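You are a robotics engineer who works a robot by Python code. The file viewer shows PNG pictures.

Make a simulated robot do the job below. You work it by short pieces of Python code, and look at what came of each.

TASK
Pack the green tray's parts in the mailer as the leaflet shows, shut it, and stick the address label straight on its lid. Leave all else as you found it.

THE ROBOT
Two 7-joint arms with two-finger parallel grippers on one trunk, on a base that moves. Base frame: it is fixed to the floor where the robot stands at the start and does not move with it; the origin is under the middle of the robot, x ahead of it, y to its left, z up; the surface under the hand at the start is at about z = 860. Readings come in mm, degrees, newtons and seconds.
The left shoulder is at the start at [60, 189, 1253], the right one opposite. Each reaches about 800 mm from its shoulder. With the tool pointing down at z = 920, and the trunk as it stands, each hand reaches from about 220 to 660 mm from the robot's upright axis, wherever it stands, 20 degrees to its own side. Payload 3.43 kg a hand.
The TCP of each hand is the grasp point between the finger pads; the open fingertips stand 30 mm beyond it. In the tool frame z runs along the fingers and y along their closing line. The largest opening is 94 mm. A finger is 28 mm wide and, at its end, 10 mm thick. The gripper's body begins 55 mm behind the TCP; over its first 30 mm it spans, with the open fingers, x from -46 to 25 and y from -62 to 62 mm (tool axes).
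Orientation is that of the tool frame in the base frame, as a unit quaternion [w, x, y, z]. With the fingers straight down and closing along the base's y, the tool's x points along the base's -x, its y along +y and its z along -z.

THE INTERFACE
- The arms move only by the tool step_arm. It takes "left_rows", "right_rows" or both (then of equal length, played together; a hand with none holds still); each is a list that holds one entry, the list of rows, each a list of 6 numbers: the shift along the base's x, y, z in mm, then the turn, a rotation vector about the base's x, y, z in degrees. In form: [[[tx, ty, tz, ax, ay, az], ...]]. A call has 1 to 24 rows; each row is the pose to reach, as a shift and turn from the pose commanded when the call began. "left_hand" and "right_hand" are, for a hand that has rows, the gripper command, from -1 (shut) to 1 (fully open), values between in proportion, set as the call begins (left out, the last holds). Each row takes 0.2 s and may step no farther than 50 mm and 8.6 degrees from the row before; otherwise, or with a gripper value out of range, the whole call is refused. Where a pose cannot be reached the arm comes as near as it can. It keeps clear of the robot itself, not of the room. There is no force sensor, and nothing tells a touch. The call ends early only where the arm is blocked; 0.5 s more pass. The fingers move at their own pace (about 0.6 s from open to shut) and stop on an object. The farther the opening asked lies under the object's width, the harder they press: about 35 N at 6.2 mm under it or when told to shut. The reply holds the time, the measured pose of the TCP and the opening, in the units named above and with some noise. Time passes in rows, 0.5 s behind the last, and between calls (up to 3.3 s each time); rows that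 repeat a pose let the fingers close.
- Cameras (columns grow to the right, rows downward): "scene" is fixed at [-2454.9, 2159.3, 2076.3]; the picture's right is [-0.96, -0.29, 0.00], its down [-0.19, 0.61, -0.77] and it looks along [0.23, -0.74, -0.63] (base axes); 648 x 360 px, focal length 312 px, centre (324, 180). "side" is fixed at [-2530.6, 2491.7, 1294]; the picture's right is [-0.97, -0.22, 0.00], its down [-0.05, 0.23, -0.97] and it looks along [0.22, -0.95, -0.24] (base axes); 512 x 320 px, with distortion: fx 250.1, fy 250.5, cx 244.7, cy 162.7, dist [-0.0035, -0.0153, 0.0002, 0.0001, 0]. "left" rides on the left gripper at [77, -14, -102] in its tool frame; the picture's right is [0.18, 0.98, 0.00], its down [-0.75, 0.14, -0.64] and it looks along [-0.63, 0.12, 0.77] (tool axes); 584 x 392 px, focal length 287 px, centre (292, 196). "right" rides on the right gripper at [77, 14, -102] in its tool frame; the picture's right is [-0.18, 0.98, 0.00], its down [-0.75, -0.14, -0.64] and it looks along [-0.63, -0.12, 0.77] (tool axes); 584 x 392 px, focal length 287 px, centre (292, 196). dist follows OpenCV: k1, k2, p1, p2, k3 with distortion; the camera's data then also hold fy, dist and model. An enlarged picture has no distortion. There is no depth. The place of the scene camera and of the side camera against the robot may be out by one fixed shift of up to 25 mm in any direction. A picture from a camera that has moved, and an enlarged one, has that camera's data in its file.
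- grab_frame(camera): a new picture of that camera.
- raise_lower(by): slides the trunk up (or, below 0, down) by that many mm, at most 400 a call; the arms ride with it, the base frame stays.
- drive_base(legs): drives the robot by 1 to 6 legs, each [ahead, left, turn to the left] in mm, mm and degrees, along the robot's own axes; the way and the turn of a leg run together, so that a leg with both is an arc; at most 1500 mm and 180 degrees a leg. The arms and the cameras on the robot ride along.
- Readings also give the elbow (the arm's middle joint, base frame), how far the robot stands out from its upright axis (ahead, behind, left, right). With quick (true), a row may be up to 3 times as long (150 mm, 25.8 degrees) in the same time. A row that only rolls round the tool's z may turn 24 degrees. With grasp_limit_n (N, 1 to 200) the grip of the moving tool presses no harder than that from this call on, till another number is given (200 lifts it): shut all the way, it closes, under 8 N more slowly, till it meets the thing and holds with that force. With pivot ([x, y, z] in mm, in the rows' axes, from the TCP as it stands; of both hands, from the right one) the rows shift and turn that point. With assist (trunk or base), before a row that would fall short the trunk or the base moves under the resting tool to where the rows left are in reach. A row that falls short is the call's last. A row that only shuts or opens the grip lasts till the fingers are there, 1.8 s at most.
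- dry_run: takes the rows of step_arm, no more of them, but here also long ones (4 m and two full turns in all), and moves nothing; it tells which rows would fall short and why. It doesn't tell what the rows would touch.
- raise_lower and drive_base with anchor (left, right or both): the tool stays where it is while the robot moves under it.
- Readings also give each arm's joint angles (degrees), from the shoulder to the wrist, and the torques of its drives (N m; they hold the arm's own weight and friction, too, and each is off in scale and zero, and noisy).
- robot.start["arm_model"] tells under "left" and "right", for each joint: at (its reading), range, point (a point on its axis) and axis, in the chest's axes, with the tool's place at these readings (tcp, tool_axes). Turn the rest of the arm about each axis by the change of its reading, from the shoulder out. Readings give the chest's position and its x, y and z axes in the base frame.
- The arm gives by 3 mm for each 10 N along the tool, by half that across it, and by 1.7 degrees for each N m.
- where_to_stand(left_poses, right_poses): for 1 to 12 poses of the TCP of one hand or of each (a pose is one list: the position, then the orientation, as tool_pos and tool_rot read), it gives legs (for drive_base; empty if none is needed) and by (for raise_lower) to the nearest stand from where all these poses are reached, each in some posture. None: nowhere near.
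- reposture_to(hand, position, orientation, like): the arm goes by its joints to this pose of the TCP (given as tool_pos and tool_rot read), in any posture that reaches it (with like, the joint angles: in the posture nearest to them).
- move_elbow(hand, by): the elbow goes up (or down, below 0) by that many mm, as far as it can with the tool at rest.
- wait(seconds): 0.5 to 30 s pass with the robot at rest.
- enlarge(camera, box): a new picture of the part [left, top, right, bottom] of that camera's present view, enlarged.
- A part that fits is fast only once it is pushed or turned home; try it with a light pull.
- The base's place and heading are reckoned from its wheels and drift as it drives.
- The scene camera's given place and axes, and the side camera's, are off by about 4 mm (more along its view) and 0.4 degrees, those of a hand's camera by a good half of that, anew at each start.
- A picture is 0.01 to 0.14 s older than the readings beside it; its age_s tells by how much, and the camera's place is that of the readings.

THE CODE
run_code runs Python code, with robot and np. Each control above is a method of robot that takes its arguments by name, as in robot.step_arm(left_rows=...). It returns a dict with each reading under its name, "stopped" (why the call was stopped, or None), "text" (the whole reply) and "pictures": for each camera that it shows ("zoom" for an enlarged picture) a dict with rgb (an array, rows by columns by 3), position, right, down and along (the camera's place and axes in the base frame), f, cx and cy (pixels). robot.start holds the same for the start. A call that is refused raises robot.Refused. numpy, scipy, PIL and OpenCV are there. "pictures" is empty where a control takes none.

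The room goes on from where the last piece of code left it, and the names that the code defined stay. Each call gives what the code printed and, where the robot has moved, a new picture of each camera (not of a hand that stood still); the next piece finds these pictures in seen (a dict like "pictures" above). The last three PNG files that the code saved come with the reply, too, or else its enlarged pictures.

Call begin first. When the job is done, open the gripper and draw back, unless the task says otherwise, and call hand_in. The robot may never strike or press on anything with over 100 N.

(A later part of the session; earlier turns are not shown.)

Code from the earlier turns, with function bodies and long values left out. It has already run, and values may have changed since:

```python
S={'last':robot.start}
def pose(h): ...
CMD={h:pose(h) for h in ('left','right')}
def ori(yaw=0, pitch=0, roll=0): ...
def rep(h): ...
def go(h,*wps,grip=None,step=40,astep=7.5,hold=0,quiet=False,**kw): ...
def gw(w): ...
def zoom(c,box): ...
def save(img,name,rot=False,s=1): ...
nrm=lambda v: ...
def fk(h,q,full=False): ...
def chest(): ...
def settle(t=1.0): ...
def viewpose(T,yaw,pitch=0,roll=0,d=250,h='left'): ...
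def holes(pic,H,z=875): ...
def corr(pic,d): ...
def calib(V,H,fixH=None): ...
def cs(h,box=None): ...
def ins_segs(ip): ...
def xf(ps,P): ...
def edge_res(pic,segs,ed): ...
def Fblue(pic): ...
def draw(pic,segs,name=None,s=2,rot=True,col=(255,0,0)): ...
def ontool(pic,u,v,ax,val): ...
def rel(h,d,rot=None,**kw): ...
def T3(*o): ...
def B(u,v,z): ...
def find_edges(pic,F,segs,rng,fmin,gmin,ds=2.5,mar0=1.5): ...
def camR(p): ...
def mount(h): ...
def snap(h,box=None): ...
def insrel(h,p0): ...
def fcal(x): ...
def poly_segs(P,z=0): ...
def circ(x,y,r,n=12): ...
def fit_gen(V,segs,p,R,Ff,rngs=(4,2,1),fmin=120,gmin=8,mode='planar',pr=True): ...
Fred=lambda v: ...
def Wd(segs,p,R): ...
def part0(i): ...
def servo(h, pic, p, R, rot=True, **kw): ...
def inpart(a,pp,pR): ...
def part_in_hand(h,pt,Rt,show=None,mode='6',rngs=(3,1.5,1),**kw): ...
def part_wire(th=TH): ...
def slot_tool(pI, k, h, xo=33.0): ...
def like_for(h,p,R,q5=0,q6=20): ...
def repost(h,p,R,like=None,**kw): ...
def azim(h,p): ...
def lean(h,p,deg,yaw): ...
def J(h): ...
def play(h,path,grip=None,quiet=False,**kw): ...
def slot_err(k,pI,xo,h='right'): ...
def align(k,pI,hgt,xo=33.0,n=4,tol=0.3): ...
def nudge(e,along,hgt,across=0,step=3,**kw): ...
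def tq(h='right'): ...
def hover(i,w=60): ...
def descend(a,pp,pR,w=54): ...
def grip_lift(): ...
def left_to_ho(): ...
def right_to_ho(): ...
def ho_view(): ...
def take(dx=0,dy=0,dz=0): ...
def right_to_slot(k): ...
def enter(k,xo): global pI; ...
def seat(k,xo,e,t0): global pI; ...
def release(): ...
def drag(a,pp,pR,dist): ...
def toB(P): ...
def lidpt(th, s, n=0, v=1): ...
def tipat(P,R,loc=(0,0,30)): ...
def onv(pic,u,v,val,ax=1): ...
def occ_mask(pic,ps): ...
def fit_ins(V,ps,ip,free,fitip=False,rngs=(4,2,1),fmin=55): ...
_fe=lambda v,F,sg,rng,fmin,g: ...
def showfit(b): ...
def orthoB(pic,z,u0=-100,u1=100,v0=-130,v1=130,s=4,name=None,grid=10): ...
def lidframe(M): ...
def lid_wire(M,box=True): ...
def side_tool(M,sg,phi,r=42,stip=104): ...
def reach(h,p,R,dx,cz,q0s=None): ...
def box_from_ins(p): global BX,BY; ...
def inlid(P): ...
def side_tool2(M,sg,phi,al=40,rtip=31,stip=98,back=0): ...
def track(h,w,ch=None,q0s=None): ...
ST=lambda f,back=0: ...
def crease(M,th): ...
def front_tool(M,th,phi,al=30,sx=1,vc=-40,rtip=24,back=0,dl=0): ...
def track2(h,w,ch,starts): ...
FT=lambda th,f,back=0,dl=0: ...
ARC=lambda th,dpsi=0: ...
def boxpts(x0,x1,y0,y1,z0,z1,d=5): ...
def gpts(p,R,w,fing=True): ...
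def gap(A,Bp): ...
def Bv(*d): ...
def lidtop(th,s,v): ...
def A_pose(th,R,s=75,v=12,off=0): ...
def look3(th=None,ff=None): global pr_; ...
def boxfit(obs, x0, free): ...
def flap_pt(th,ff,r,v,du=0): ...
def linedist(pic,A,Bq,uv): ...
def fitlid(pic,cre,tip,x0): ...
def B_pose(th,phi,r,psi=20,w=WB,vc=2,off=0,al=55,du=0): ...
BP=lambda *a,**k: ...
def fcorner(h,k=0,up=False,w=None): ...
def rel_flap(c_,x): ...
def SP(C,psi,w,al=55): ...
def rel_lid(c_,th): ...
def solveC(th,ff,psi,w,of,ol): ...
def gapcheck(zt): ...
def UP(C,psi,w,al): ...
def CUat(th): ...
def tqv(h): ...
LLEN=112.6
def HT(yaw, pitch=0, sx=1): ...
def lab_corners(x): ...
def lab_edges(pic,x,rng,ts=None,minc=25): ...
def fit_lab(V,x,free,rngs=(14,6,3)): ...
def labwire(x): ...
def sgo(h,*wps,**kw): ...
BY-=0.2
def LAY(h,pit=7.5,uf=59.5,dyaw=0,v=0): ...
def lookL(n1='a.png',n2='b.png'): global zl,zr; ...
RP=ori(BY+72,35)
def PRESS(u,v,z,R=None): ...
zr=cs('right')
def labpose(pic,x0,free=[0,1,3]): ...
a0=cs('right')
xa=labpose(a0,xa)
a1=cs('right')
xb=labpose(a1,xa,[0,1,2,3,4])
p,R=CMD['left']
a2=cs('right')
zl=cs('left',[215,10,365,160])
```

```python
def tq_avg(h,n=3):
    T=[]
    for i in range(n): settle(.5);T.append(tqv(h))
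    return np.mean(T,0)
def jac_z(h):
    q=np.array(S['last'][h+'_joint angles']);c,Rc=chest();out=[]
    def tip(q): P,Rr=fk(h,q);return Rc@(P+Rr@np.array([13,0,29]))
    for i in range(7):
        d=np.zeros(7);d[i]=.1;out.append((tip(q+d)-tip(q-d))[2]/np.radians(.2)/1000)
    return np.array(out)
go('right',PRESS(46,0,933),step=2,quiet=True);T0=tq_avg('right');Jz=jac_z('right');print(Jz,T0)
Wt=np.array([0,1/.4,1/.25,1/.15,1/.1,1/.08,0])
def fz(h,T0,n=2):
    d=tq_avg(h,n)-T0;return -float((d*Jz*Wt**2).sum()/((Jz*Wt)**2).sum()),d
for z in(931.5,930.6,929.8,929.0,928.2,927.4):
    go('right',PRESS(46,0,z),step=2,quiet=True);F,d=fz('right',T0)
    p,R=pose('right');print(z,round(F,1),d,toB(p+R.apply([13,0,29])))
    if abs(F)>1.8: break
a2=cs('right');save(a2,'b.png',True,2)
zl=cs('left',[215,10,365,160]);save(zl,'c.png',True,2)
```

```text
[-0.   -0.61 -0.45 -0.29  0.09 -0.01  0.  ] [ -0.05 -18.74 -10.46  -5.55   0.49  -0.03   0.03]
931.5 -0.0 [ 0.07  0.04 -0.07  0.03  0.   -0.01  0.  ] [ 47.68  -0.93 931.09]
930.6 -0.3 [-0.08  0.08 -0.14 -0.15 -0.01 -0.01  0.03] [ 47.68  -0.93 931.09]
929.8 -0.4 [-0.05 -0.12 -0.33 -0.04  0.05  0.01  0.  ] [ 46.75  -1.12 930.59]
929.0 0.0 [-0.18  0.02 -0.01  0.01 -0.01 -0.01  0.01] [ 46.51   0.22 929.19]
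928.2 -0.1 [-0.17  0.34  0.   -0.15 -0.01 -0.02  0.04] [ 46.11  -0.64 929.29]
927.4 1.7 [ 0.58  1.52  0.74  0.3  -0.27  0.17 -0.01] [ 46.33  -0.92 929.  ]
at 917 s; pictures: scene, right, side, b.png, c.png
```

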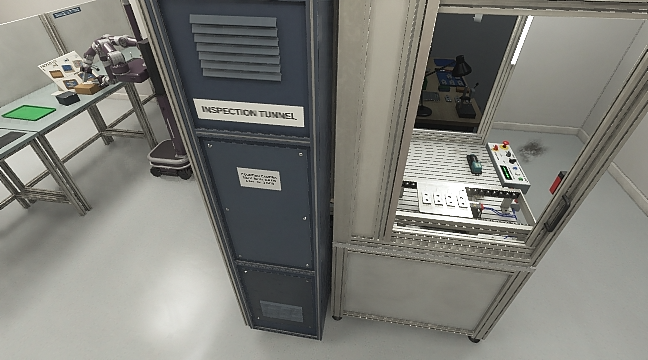

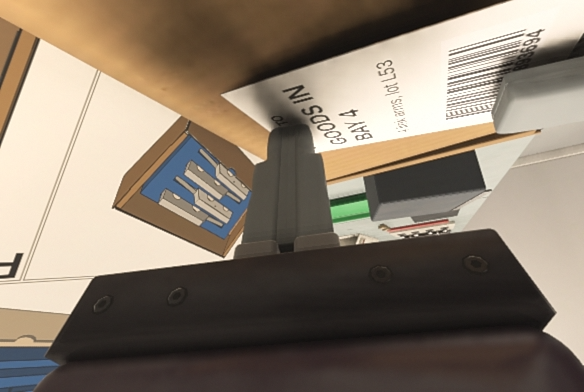

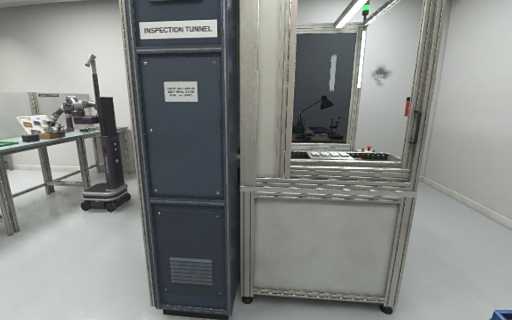

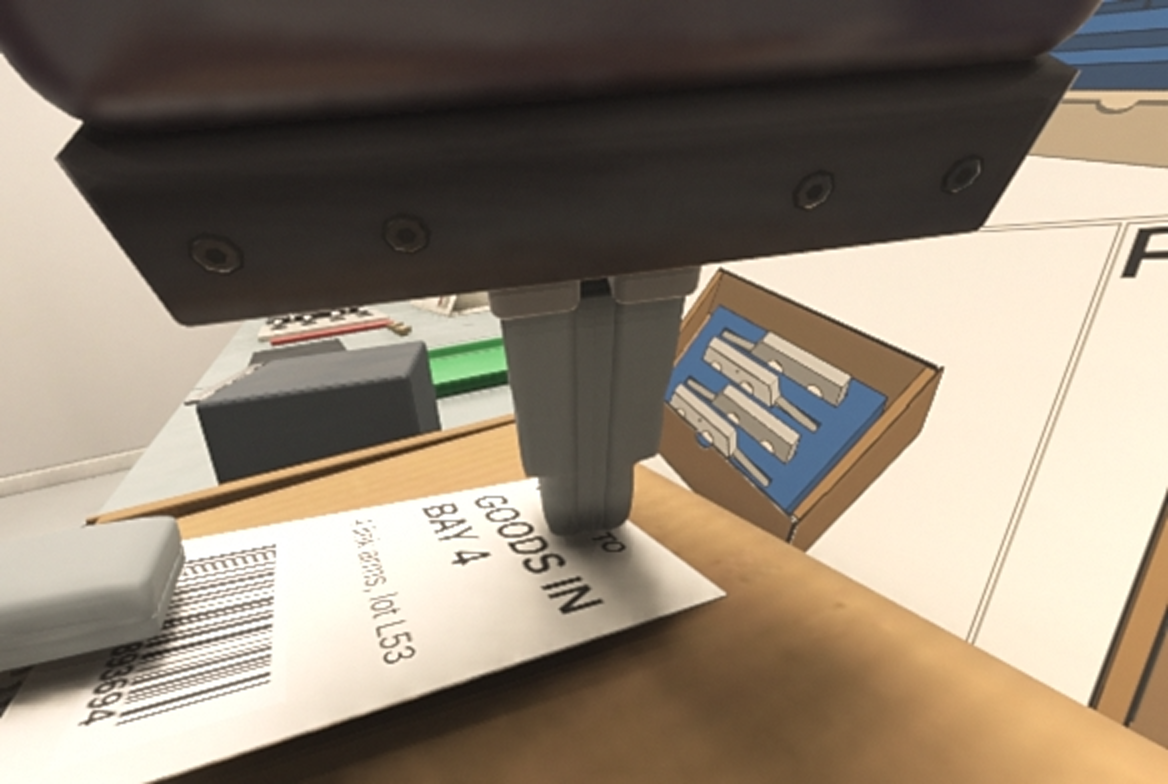

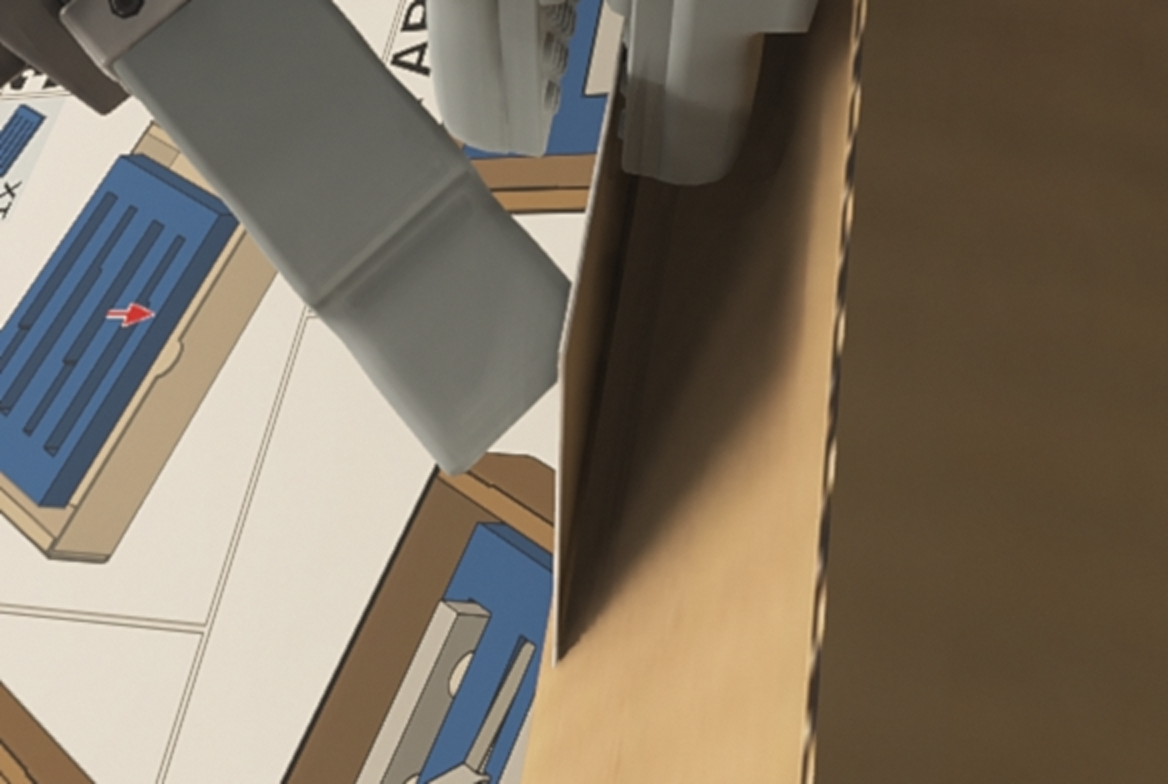

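```python
p,R=CMD['left']
go('left',(p-R.apply([0,0,10]),R),step=2.5);settle(.3)
a1=cs('right');save(a1,'a.png',True,2);print(fz('right',T0,1))
```

```text
left pos [357.2  90.5 943.2] err [-0.48  1.52 -1.3 ] rot err [-0.01  0.08 -0.15] w 6.0 t 917.9
Traceback (most recent call last):
  File "code200", line 3, in <module>
    go('left',(p-R.apply([0,0,10]),R),step=2.5);settle(.3)
                                                ~~~~~~^^^^
  File "code20", line 1, in settle
    def settle(t=1.0): return upd(robot.wait(seconds=t))
                                  ~~~~~~~~~~^^^^^^^^^^^
Refused: 0.3 is not a number from 0.5 to 30
at 918 s; pictures: scene, left, side
```

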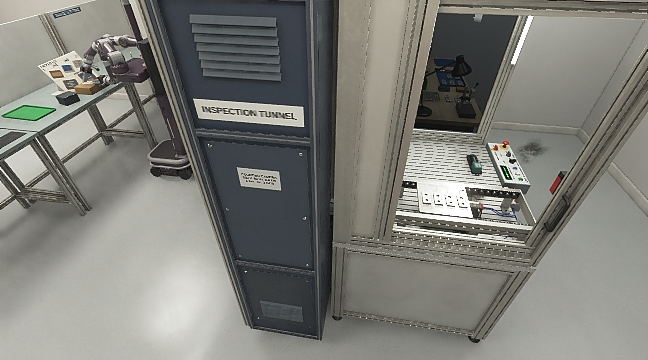

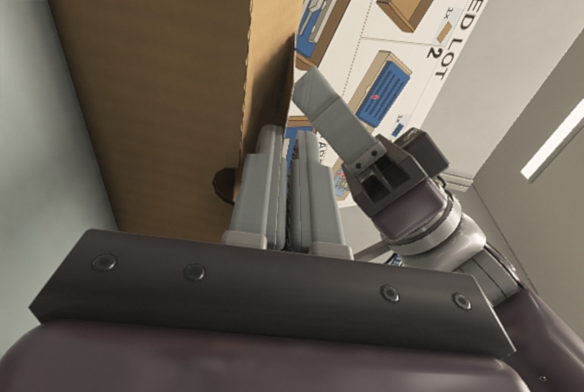

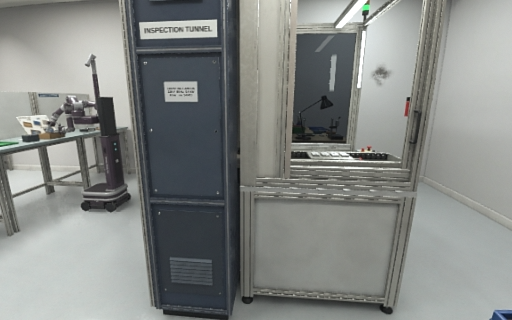

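```python
print(fz('right',T0,2));a1=cs('right');save(a1,'a.png',True,2)
```

```text
(2.3499676227087596, array([-0.05,  1.55,  0.92,  0.72, -0.21,  0.04, -0.01]))
at 919 s; pictures: scene, side, a.png
```

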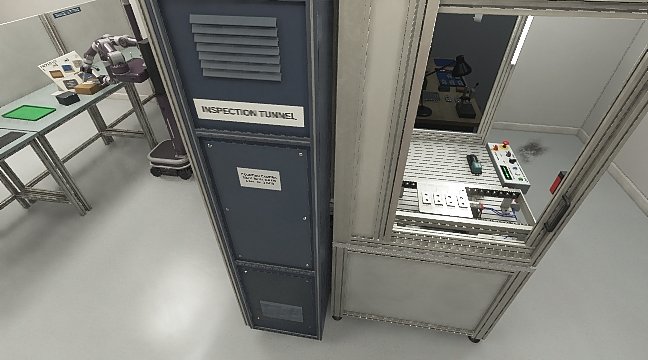

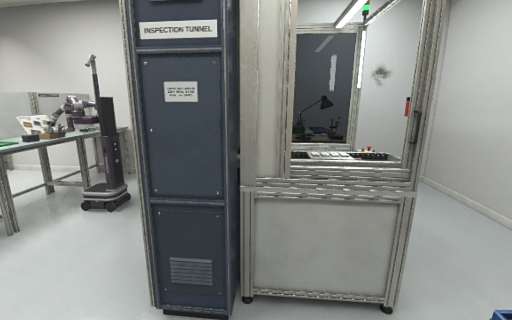

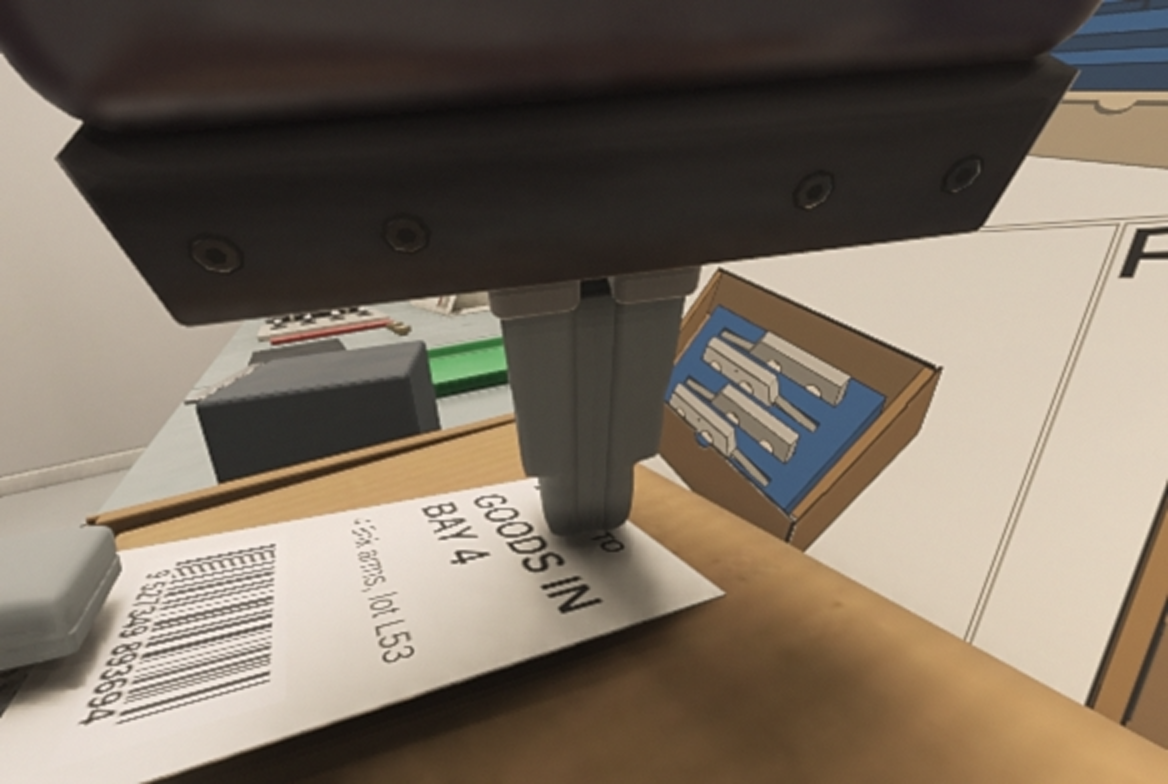

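```python
p,R=CMD['left']
go('left',(p-R.apply([0,0,30])+[0,0,1],R),step=6);settle(.7)
print(fz('right',T0,1));a1=cs('right');save(a1,'a.png',True,2)
zl=cs('left',[160,0,400,200]);save(zl,'b.png',True,2)
z=zoom('scene',[64,70,112,97]);save(z,'c.png',False,2)
```

```text
left pos [327.9  85.8 949.9] err [-0.26  0.46  0.48] rot err [ 0.16  0.03 -0.22] w 5.9 t 920.5
(-0.6336357355939475, array([-0.3 ,  0.19, -0.29, -0.37,  0.03, -0.01,  0.02]))
at 922 s; pictures: scene, left, side, a.png, b.png, c.png
```

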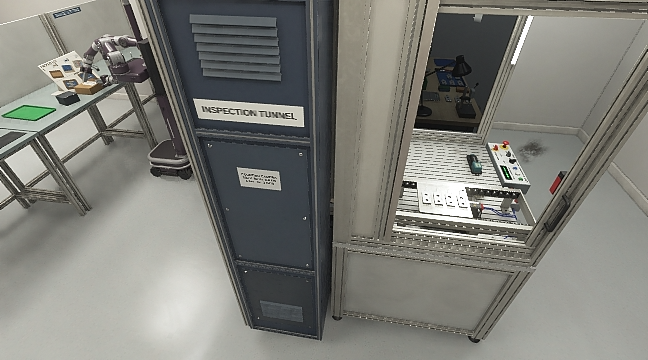

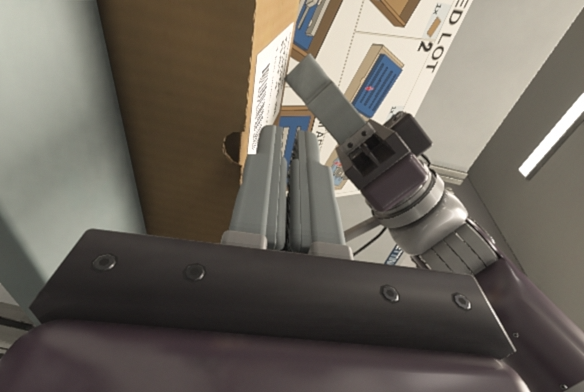

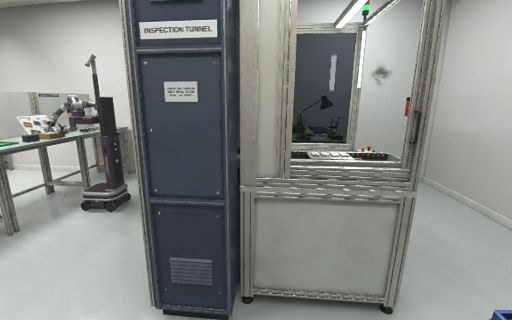

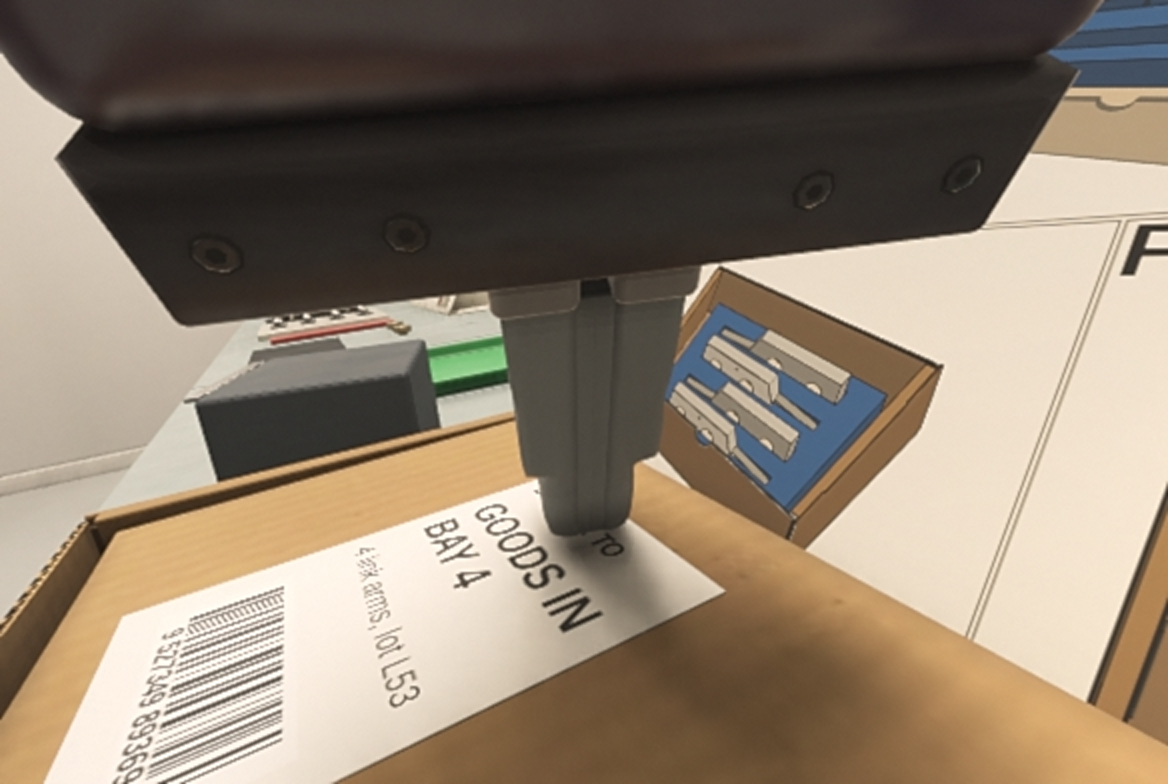

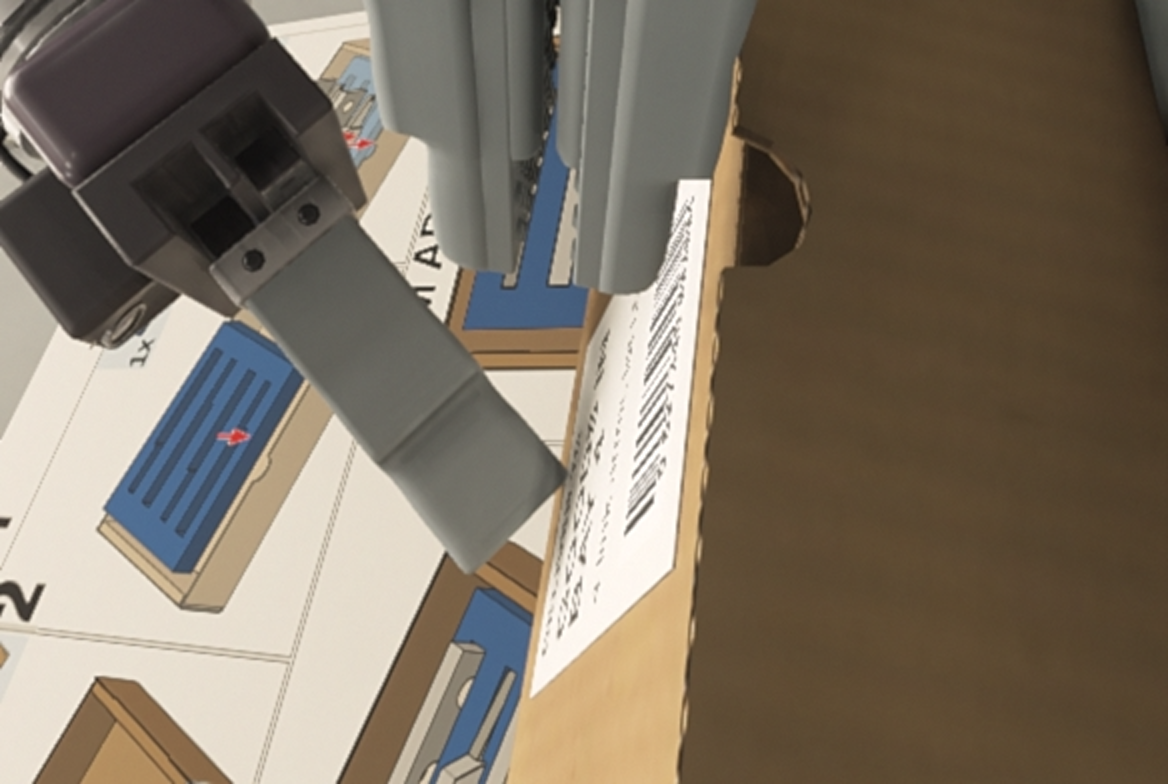

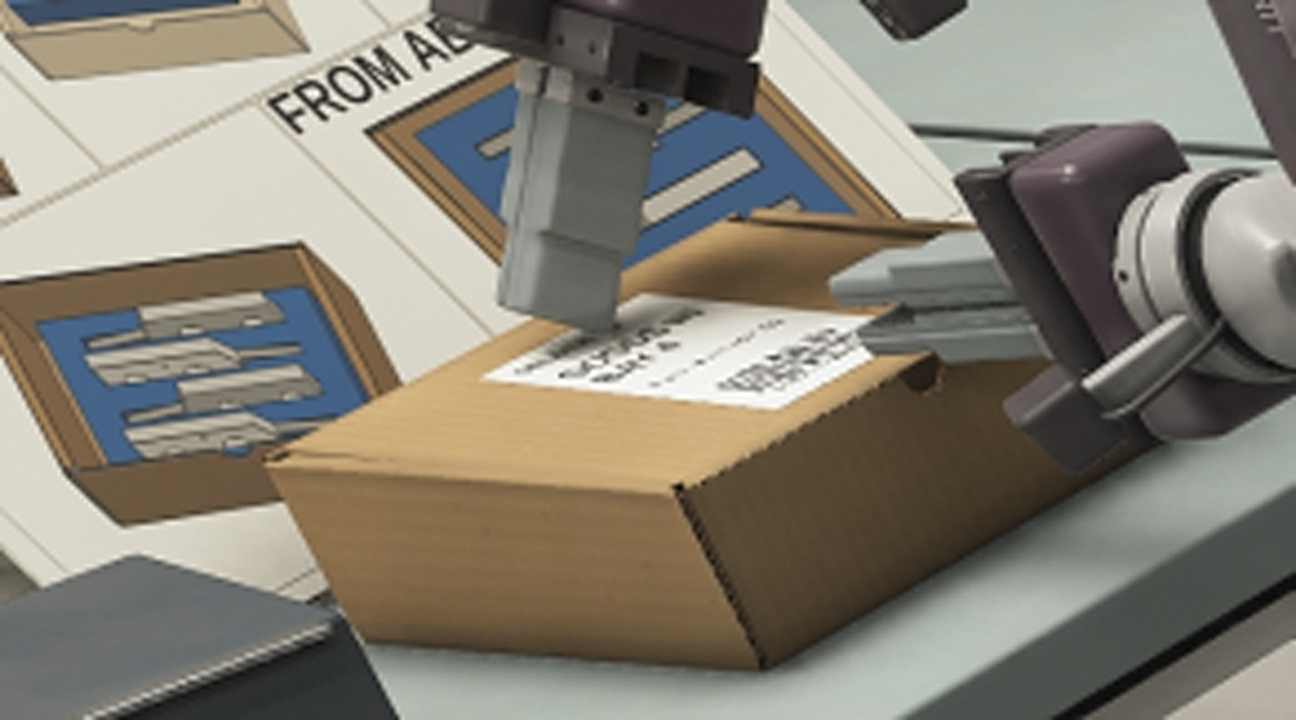

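```python
p,R=CMD['left']
sgo('left',(p+Bv(-25,0,25),R),(B(-120,110,1010),HT(BY,30)),step=25,grip=1)
sgo('right',PRESS(44,-3,960),(B(-35,-90,1050),ori(BY+66,15)),step=25,grip=1);settle(1)
pr_=cs('right');zr=cs('right',[170,40,430,220])
xl=np.r_[B(2,0,924),BY,-2.3,0]
xl=fit_lab([zr],xl,[0,1,2,3,4,5]);print(toB(xl[:3]),xl[3]-BY)
draw(zr,labwire(xl),'a.png')
orthoB(pr_,924,name='b.png')
```

```text
left pos [ 300.1  192.3 1010.8] err [0.52 0.67 0.8 ] rot err [ 0.16  0.05 -0.02] w 94.2 t 923.6
right pos [ 408.7    3.8 1049.8] err [ 0.22  0.23 -0.2 ] rot err [-0.15 -0.12 -0.05] w 93.5 t 925.8
lab [431.12  97.5  924.64   7.32  -1.67  -0.27] [[24, 24, 24, 24]] med 0.03
[ -1.01   0.44 924.64] 0.2723948089135133
at 927 s; pictures: scene, right, left, side, a.png, b.png
```

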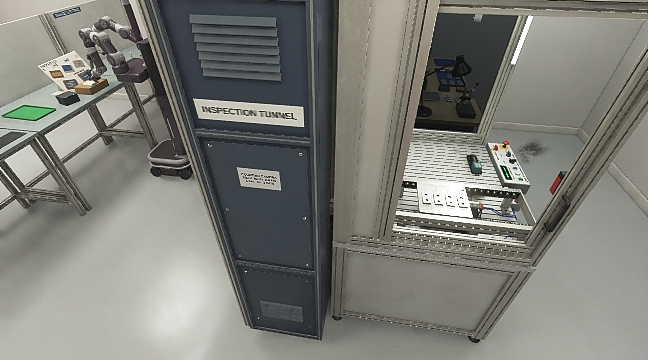

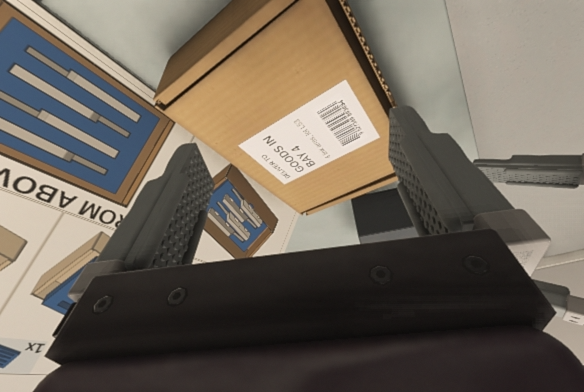

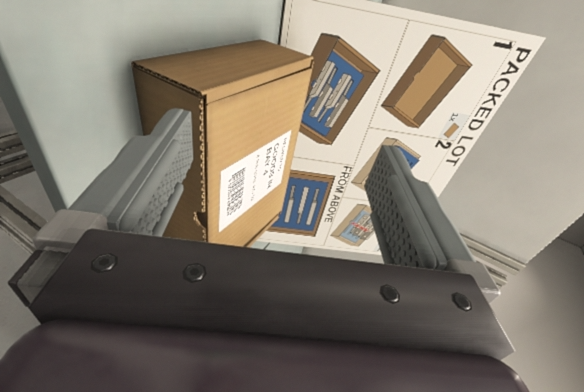

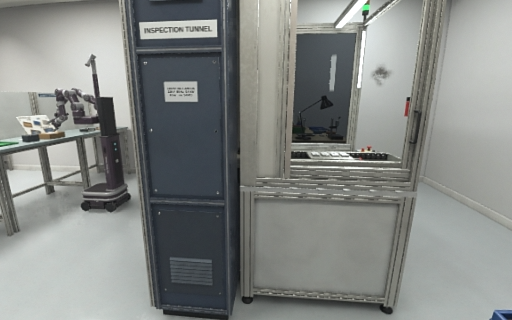

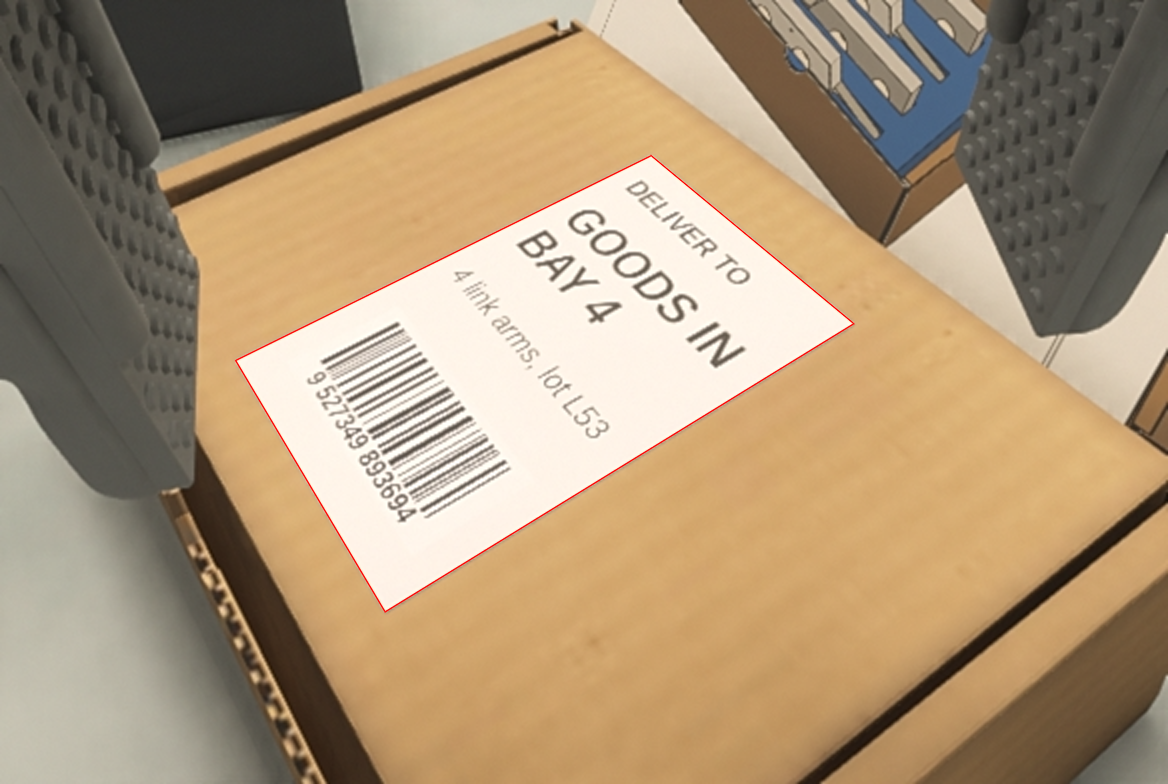

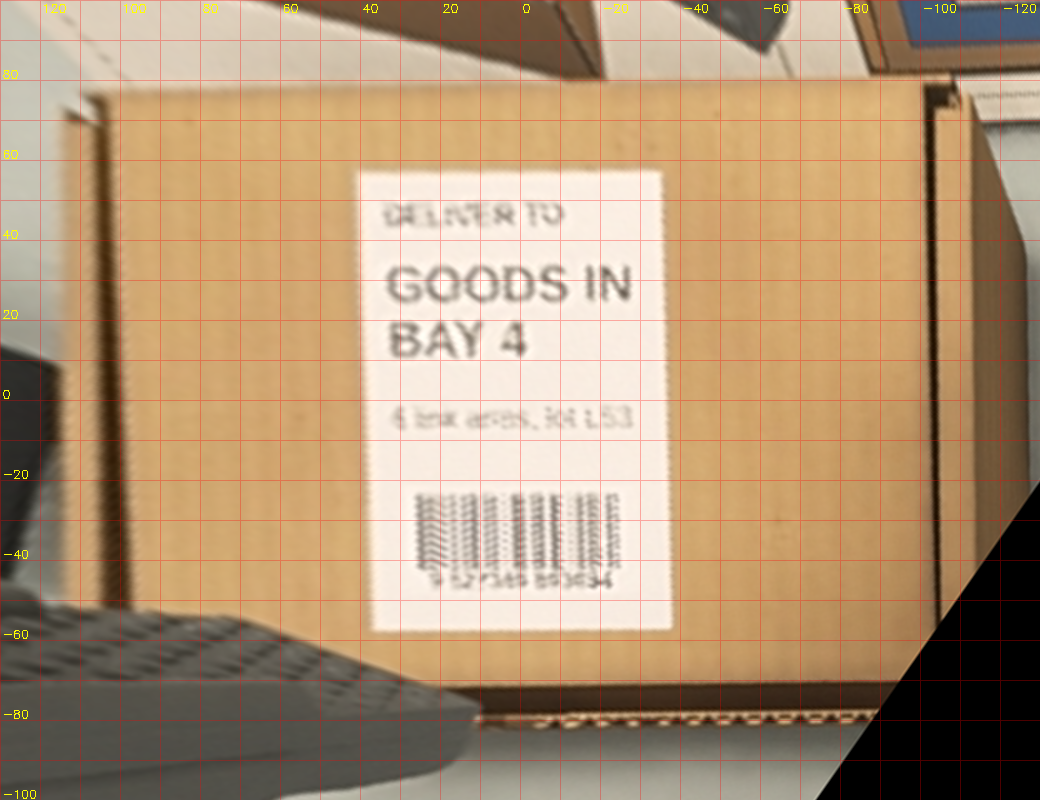

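```python
def press_at(u,v,ztop,Fmax=11,dmax=6.5,st=1.0):
    global Jz
    sgo('right',PRESS(u,v,ztop+14),step=25,quiet=True,grip=-1)
    go('right',PRESS(u,v,ztop+3),step=5,quiet=True);T=tq_avg('right',2);Jz=jac_z('right');log=[]
    z=ztop+0.5
    while z>ztop-dmax:
        z-=st;go('right',PRESS(u,v,z),step=2,quiet=True);F,d=fz('right',T,1)
        p,R=pose('right');log.append((round(z,1),round(F,1),round(float((p+R.apply([13,0,29]))[2]),1)))
        if F>Fmax: break
    settle(1);print((u,v),log)
    return z
def up_(u,v,ztop): go('right',PRESS(u,v,ztop+14),step=5,quiet=True)
sgo('right',PRESS(30,-25,1000),grip=-1,step=30)
press_at(42,0,925.5);
zl=cs('left',[130,60,330,240]);save(zl,'a.png',True,2)
up_(42,0,925.5)
press_at(0,0,924.3,Fmax=6,dmax=4)
zl=cs('left',[130,60,330,240]);save(zl,'b.png',True,2)
```

```text
right pos [ 464.2   69.  1032.9] err [ 0.32 -1.18  1.69] rot err [ 0.01  0.2  -0.22] w 0.0 t 927.9
(42, 0) [(925.0, 3.2, 925.6), (924.0, 3.1, 925.5), (923.0, 4.1, 925.3), (922.0, 6.0, 925.2), (921.0, 7.7, 925.2), (920.0, 9.2, 925.9), (919.0, 10.9, 925.9)]
(0, 0) [(923.8, 2.0, 926.0), (922.8, 3.4, 925.9), (921.8, 5.4, 925.8), (920.8, 7.0, 925.7)]
at 948 s; pictures: scene, right, side, a.png, b.png
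```

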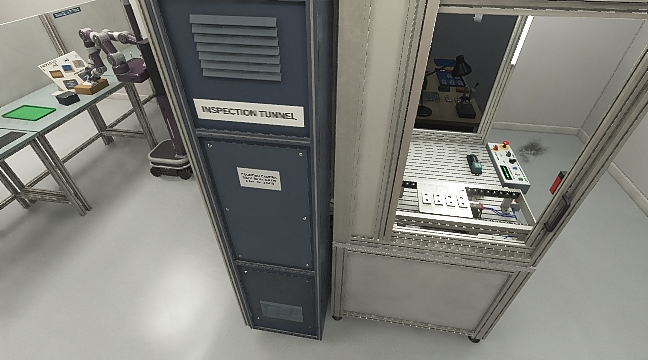

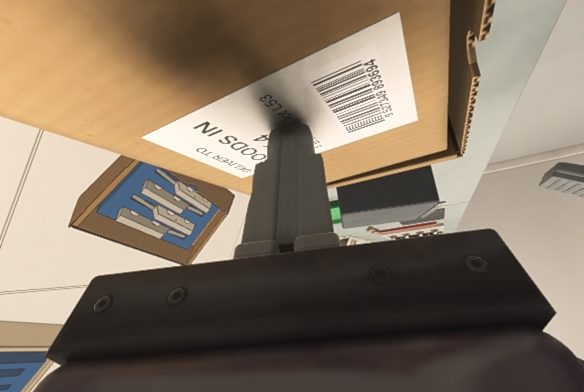

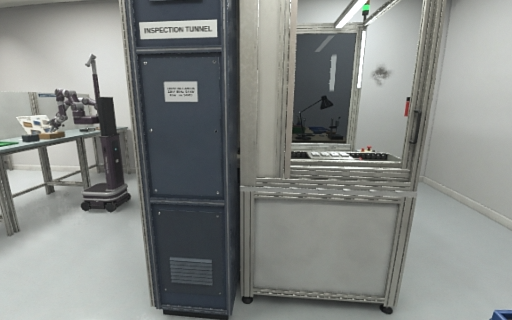

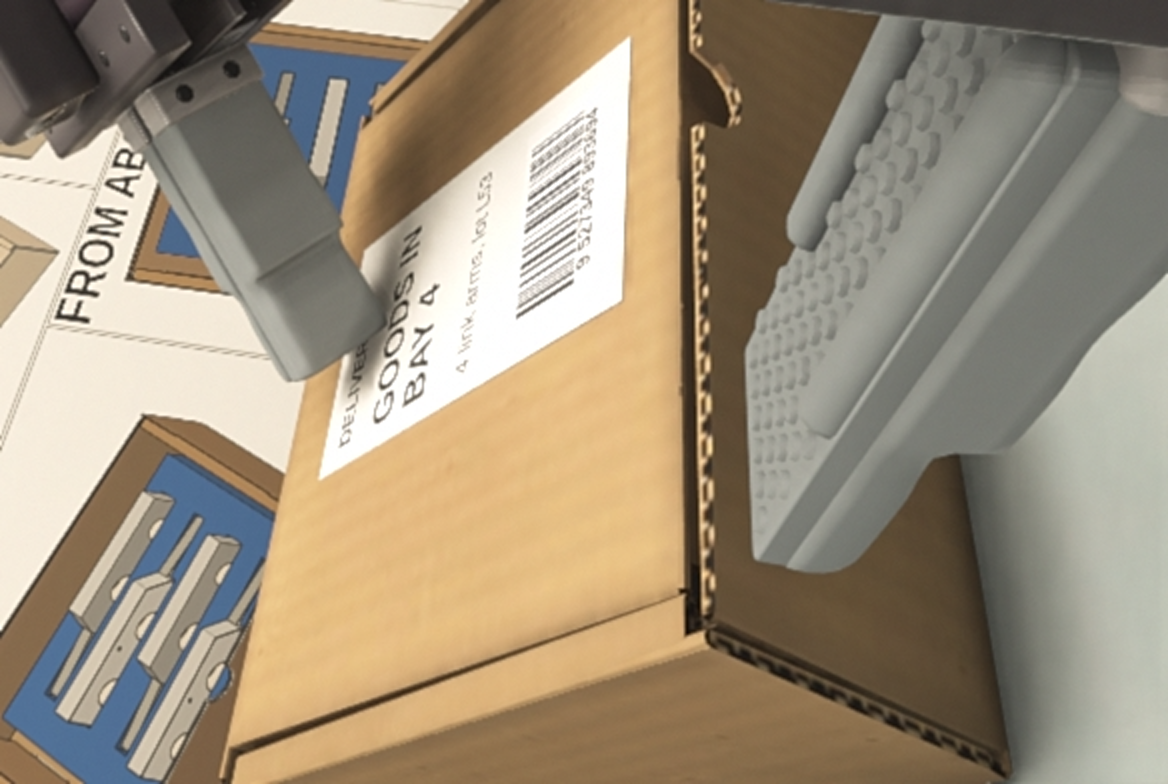

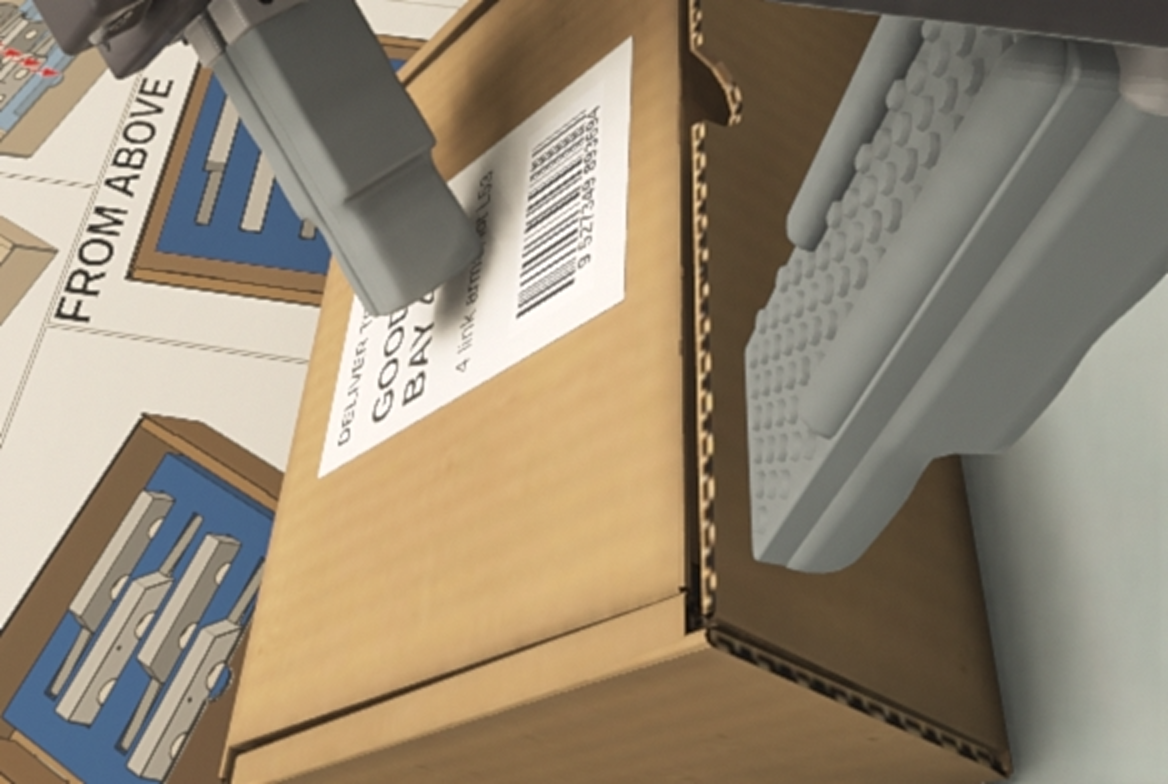

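```python
go('right',PRESS(0,0,917),step=2,quiet=True);settle(1.5);rep('right');up_(0,0,924.3)
def dab(u,v):
    global Jz
    zt=925.8+u*0.025
    sgo('right',PRESS(u,v,zt+14),step=25,quiet=True)
    go('right',PRESS(u,v,zt+3),step=6,quiet=True);T=tq_avg('right',1);Jz=jac_z('right')
    go('right',PRESS(u,v,zt-7),step=2.5,quiet=True);F,d=fz('right',T,2)
    p,R=pose('right');print((u,v),round(F,1),toB(p+R.apply([13,0,29])))
    go('right',PRESS(u,v,zt+14),step=6,quiet=True)
for u,v in[(-22,0),(-42,0),(-42,25),(-42,-25),(0,-25),(0,25),(40,25),(40,-25),(20,0)]: dab(u,v)
zl=cs('left',[130,60,330,240]);save(zl,'b.png',True,2)
```

```text
right pos [431.5  90.4 956.7] err [ 0.46 -0.91  8.49] rot err [ 0.45 -0.33 -0.28] w 0.0 t 950.1
(-22, 0) 11.4 [-21.46   0.99 924.14]
(-42, 0) 8.4 [-41.38  -0.48 923.74]
(-42, 25) 11.8 [-40.6   24.06 922.95]
(-42, -25) 11.7 [-42.19 -24.61 924.05]
(0, -25) 10.8 [  0.16 -27.18 925.02]
(0, 25) 11.0 [  0.96  24.2  925.54]
(40, 25) 9.4 [ 39.95  24.13 926.62]
(40, -25) 8.8 [ 40.56 -27.22 926.42]
(20, 0) 10.0 [ 21.01  -1.49 925.23]
at 999 s; pictures: scene, right, side, b.png
```

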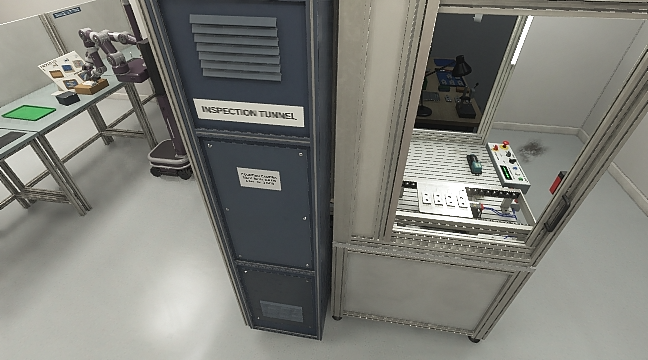

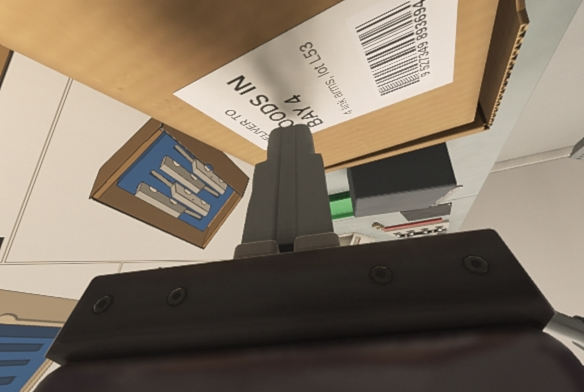

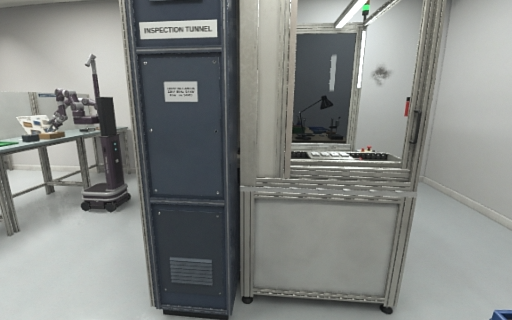

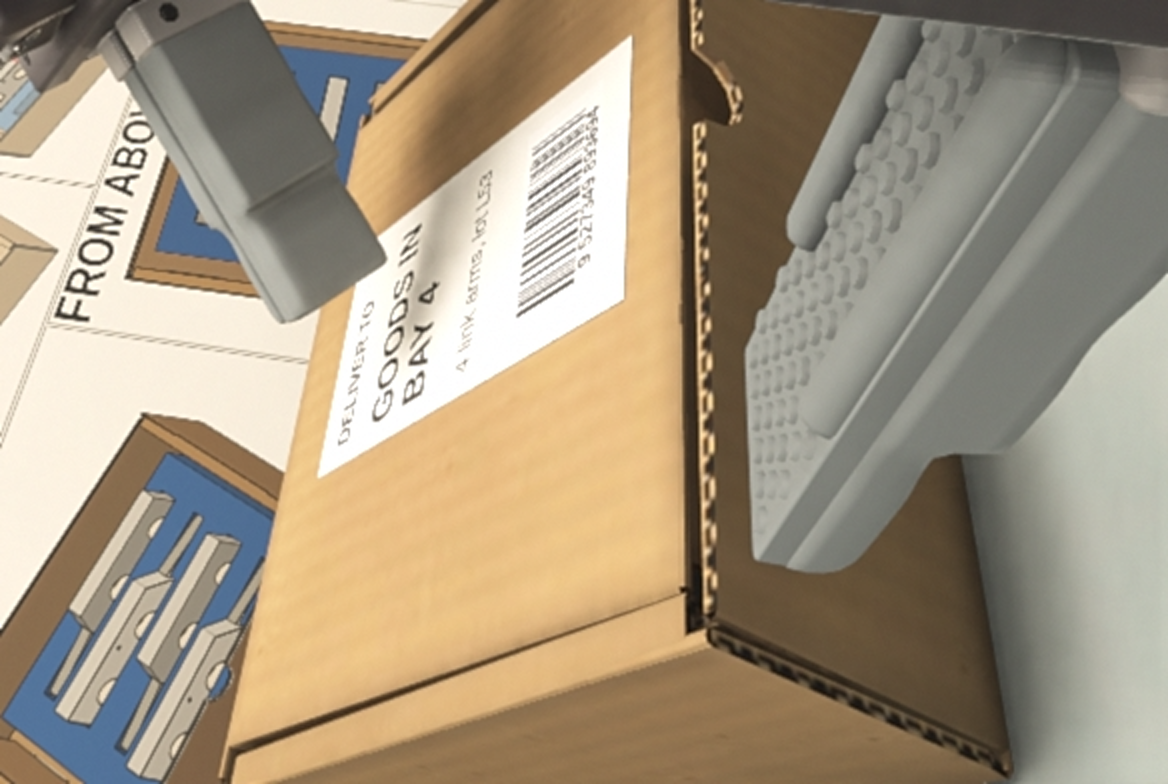

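```python
sgo('right',PRESS(15,-10,975),(B(-35,-90,1050),ori(BY+66,15)),step=25,grip=1);settle(1)
zr=cs('right',[170,40,430,220]);x1=fit_lab([zr],xl,[0,1,2,3,4,5]);print(toB(x1[:3]),x1[3]-BY)
settle(30)
zr=cs('right',[170,40,430,220]);x2=fit_lab([zr],xl,[0,1,2,3,4,5]);print(toB(x2[:3]),x2[3]-BY)
save(zr,'a.png',True,2)
z=zoom('side',[15,105,75,145]);save(z,'b.png',False,2)
z=zoom('scene',[0,50,126,125]);save(z,'c.png',False,2)
```

```text
right pos [ 409.9    3.2 1049.9] err [ 1.42 -0.37 -0.1 ] rot err [-0.04 -0.04 -0.12] w 93.7 t 1000.7
lab [432.32  96.87 924.59   7.25  -1.69  -0.27] [[24, 24, 24, 24]] med 0.04
[  0.11  -0.33 924.59] 0.20078304788928492
lab [432.37  96.9  924.58   7.23  -1.72  -0.27] [[24, 24, 24, 24]] med 0.03
[  0.16  -0.3  924.58] 0.18143818304261217
at 1032 s; pictures: scene, right, side, a.png, b.png, c.png
```

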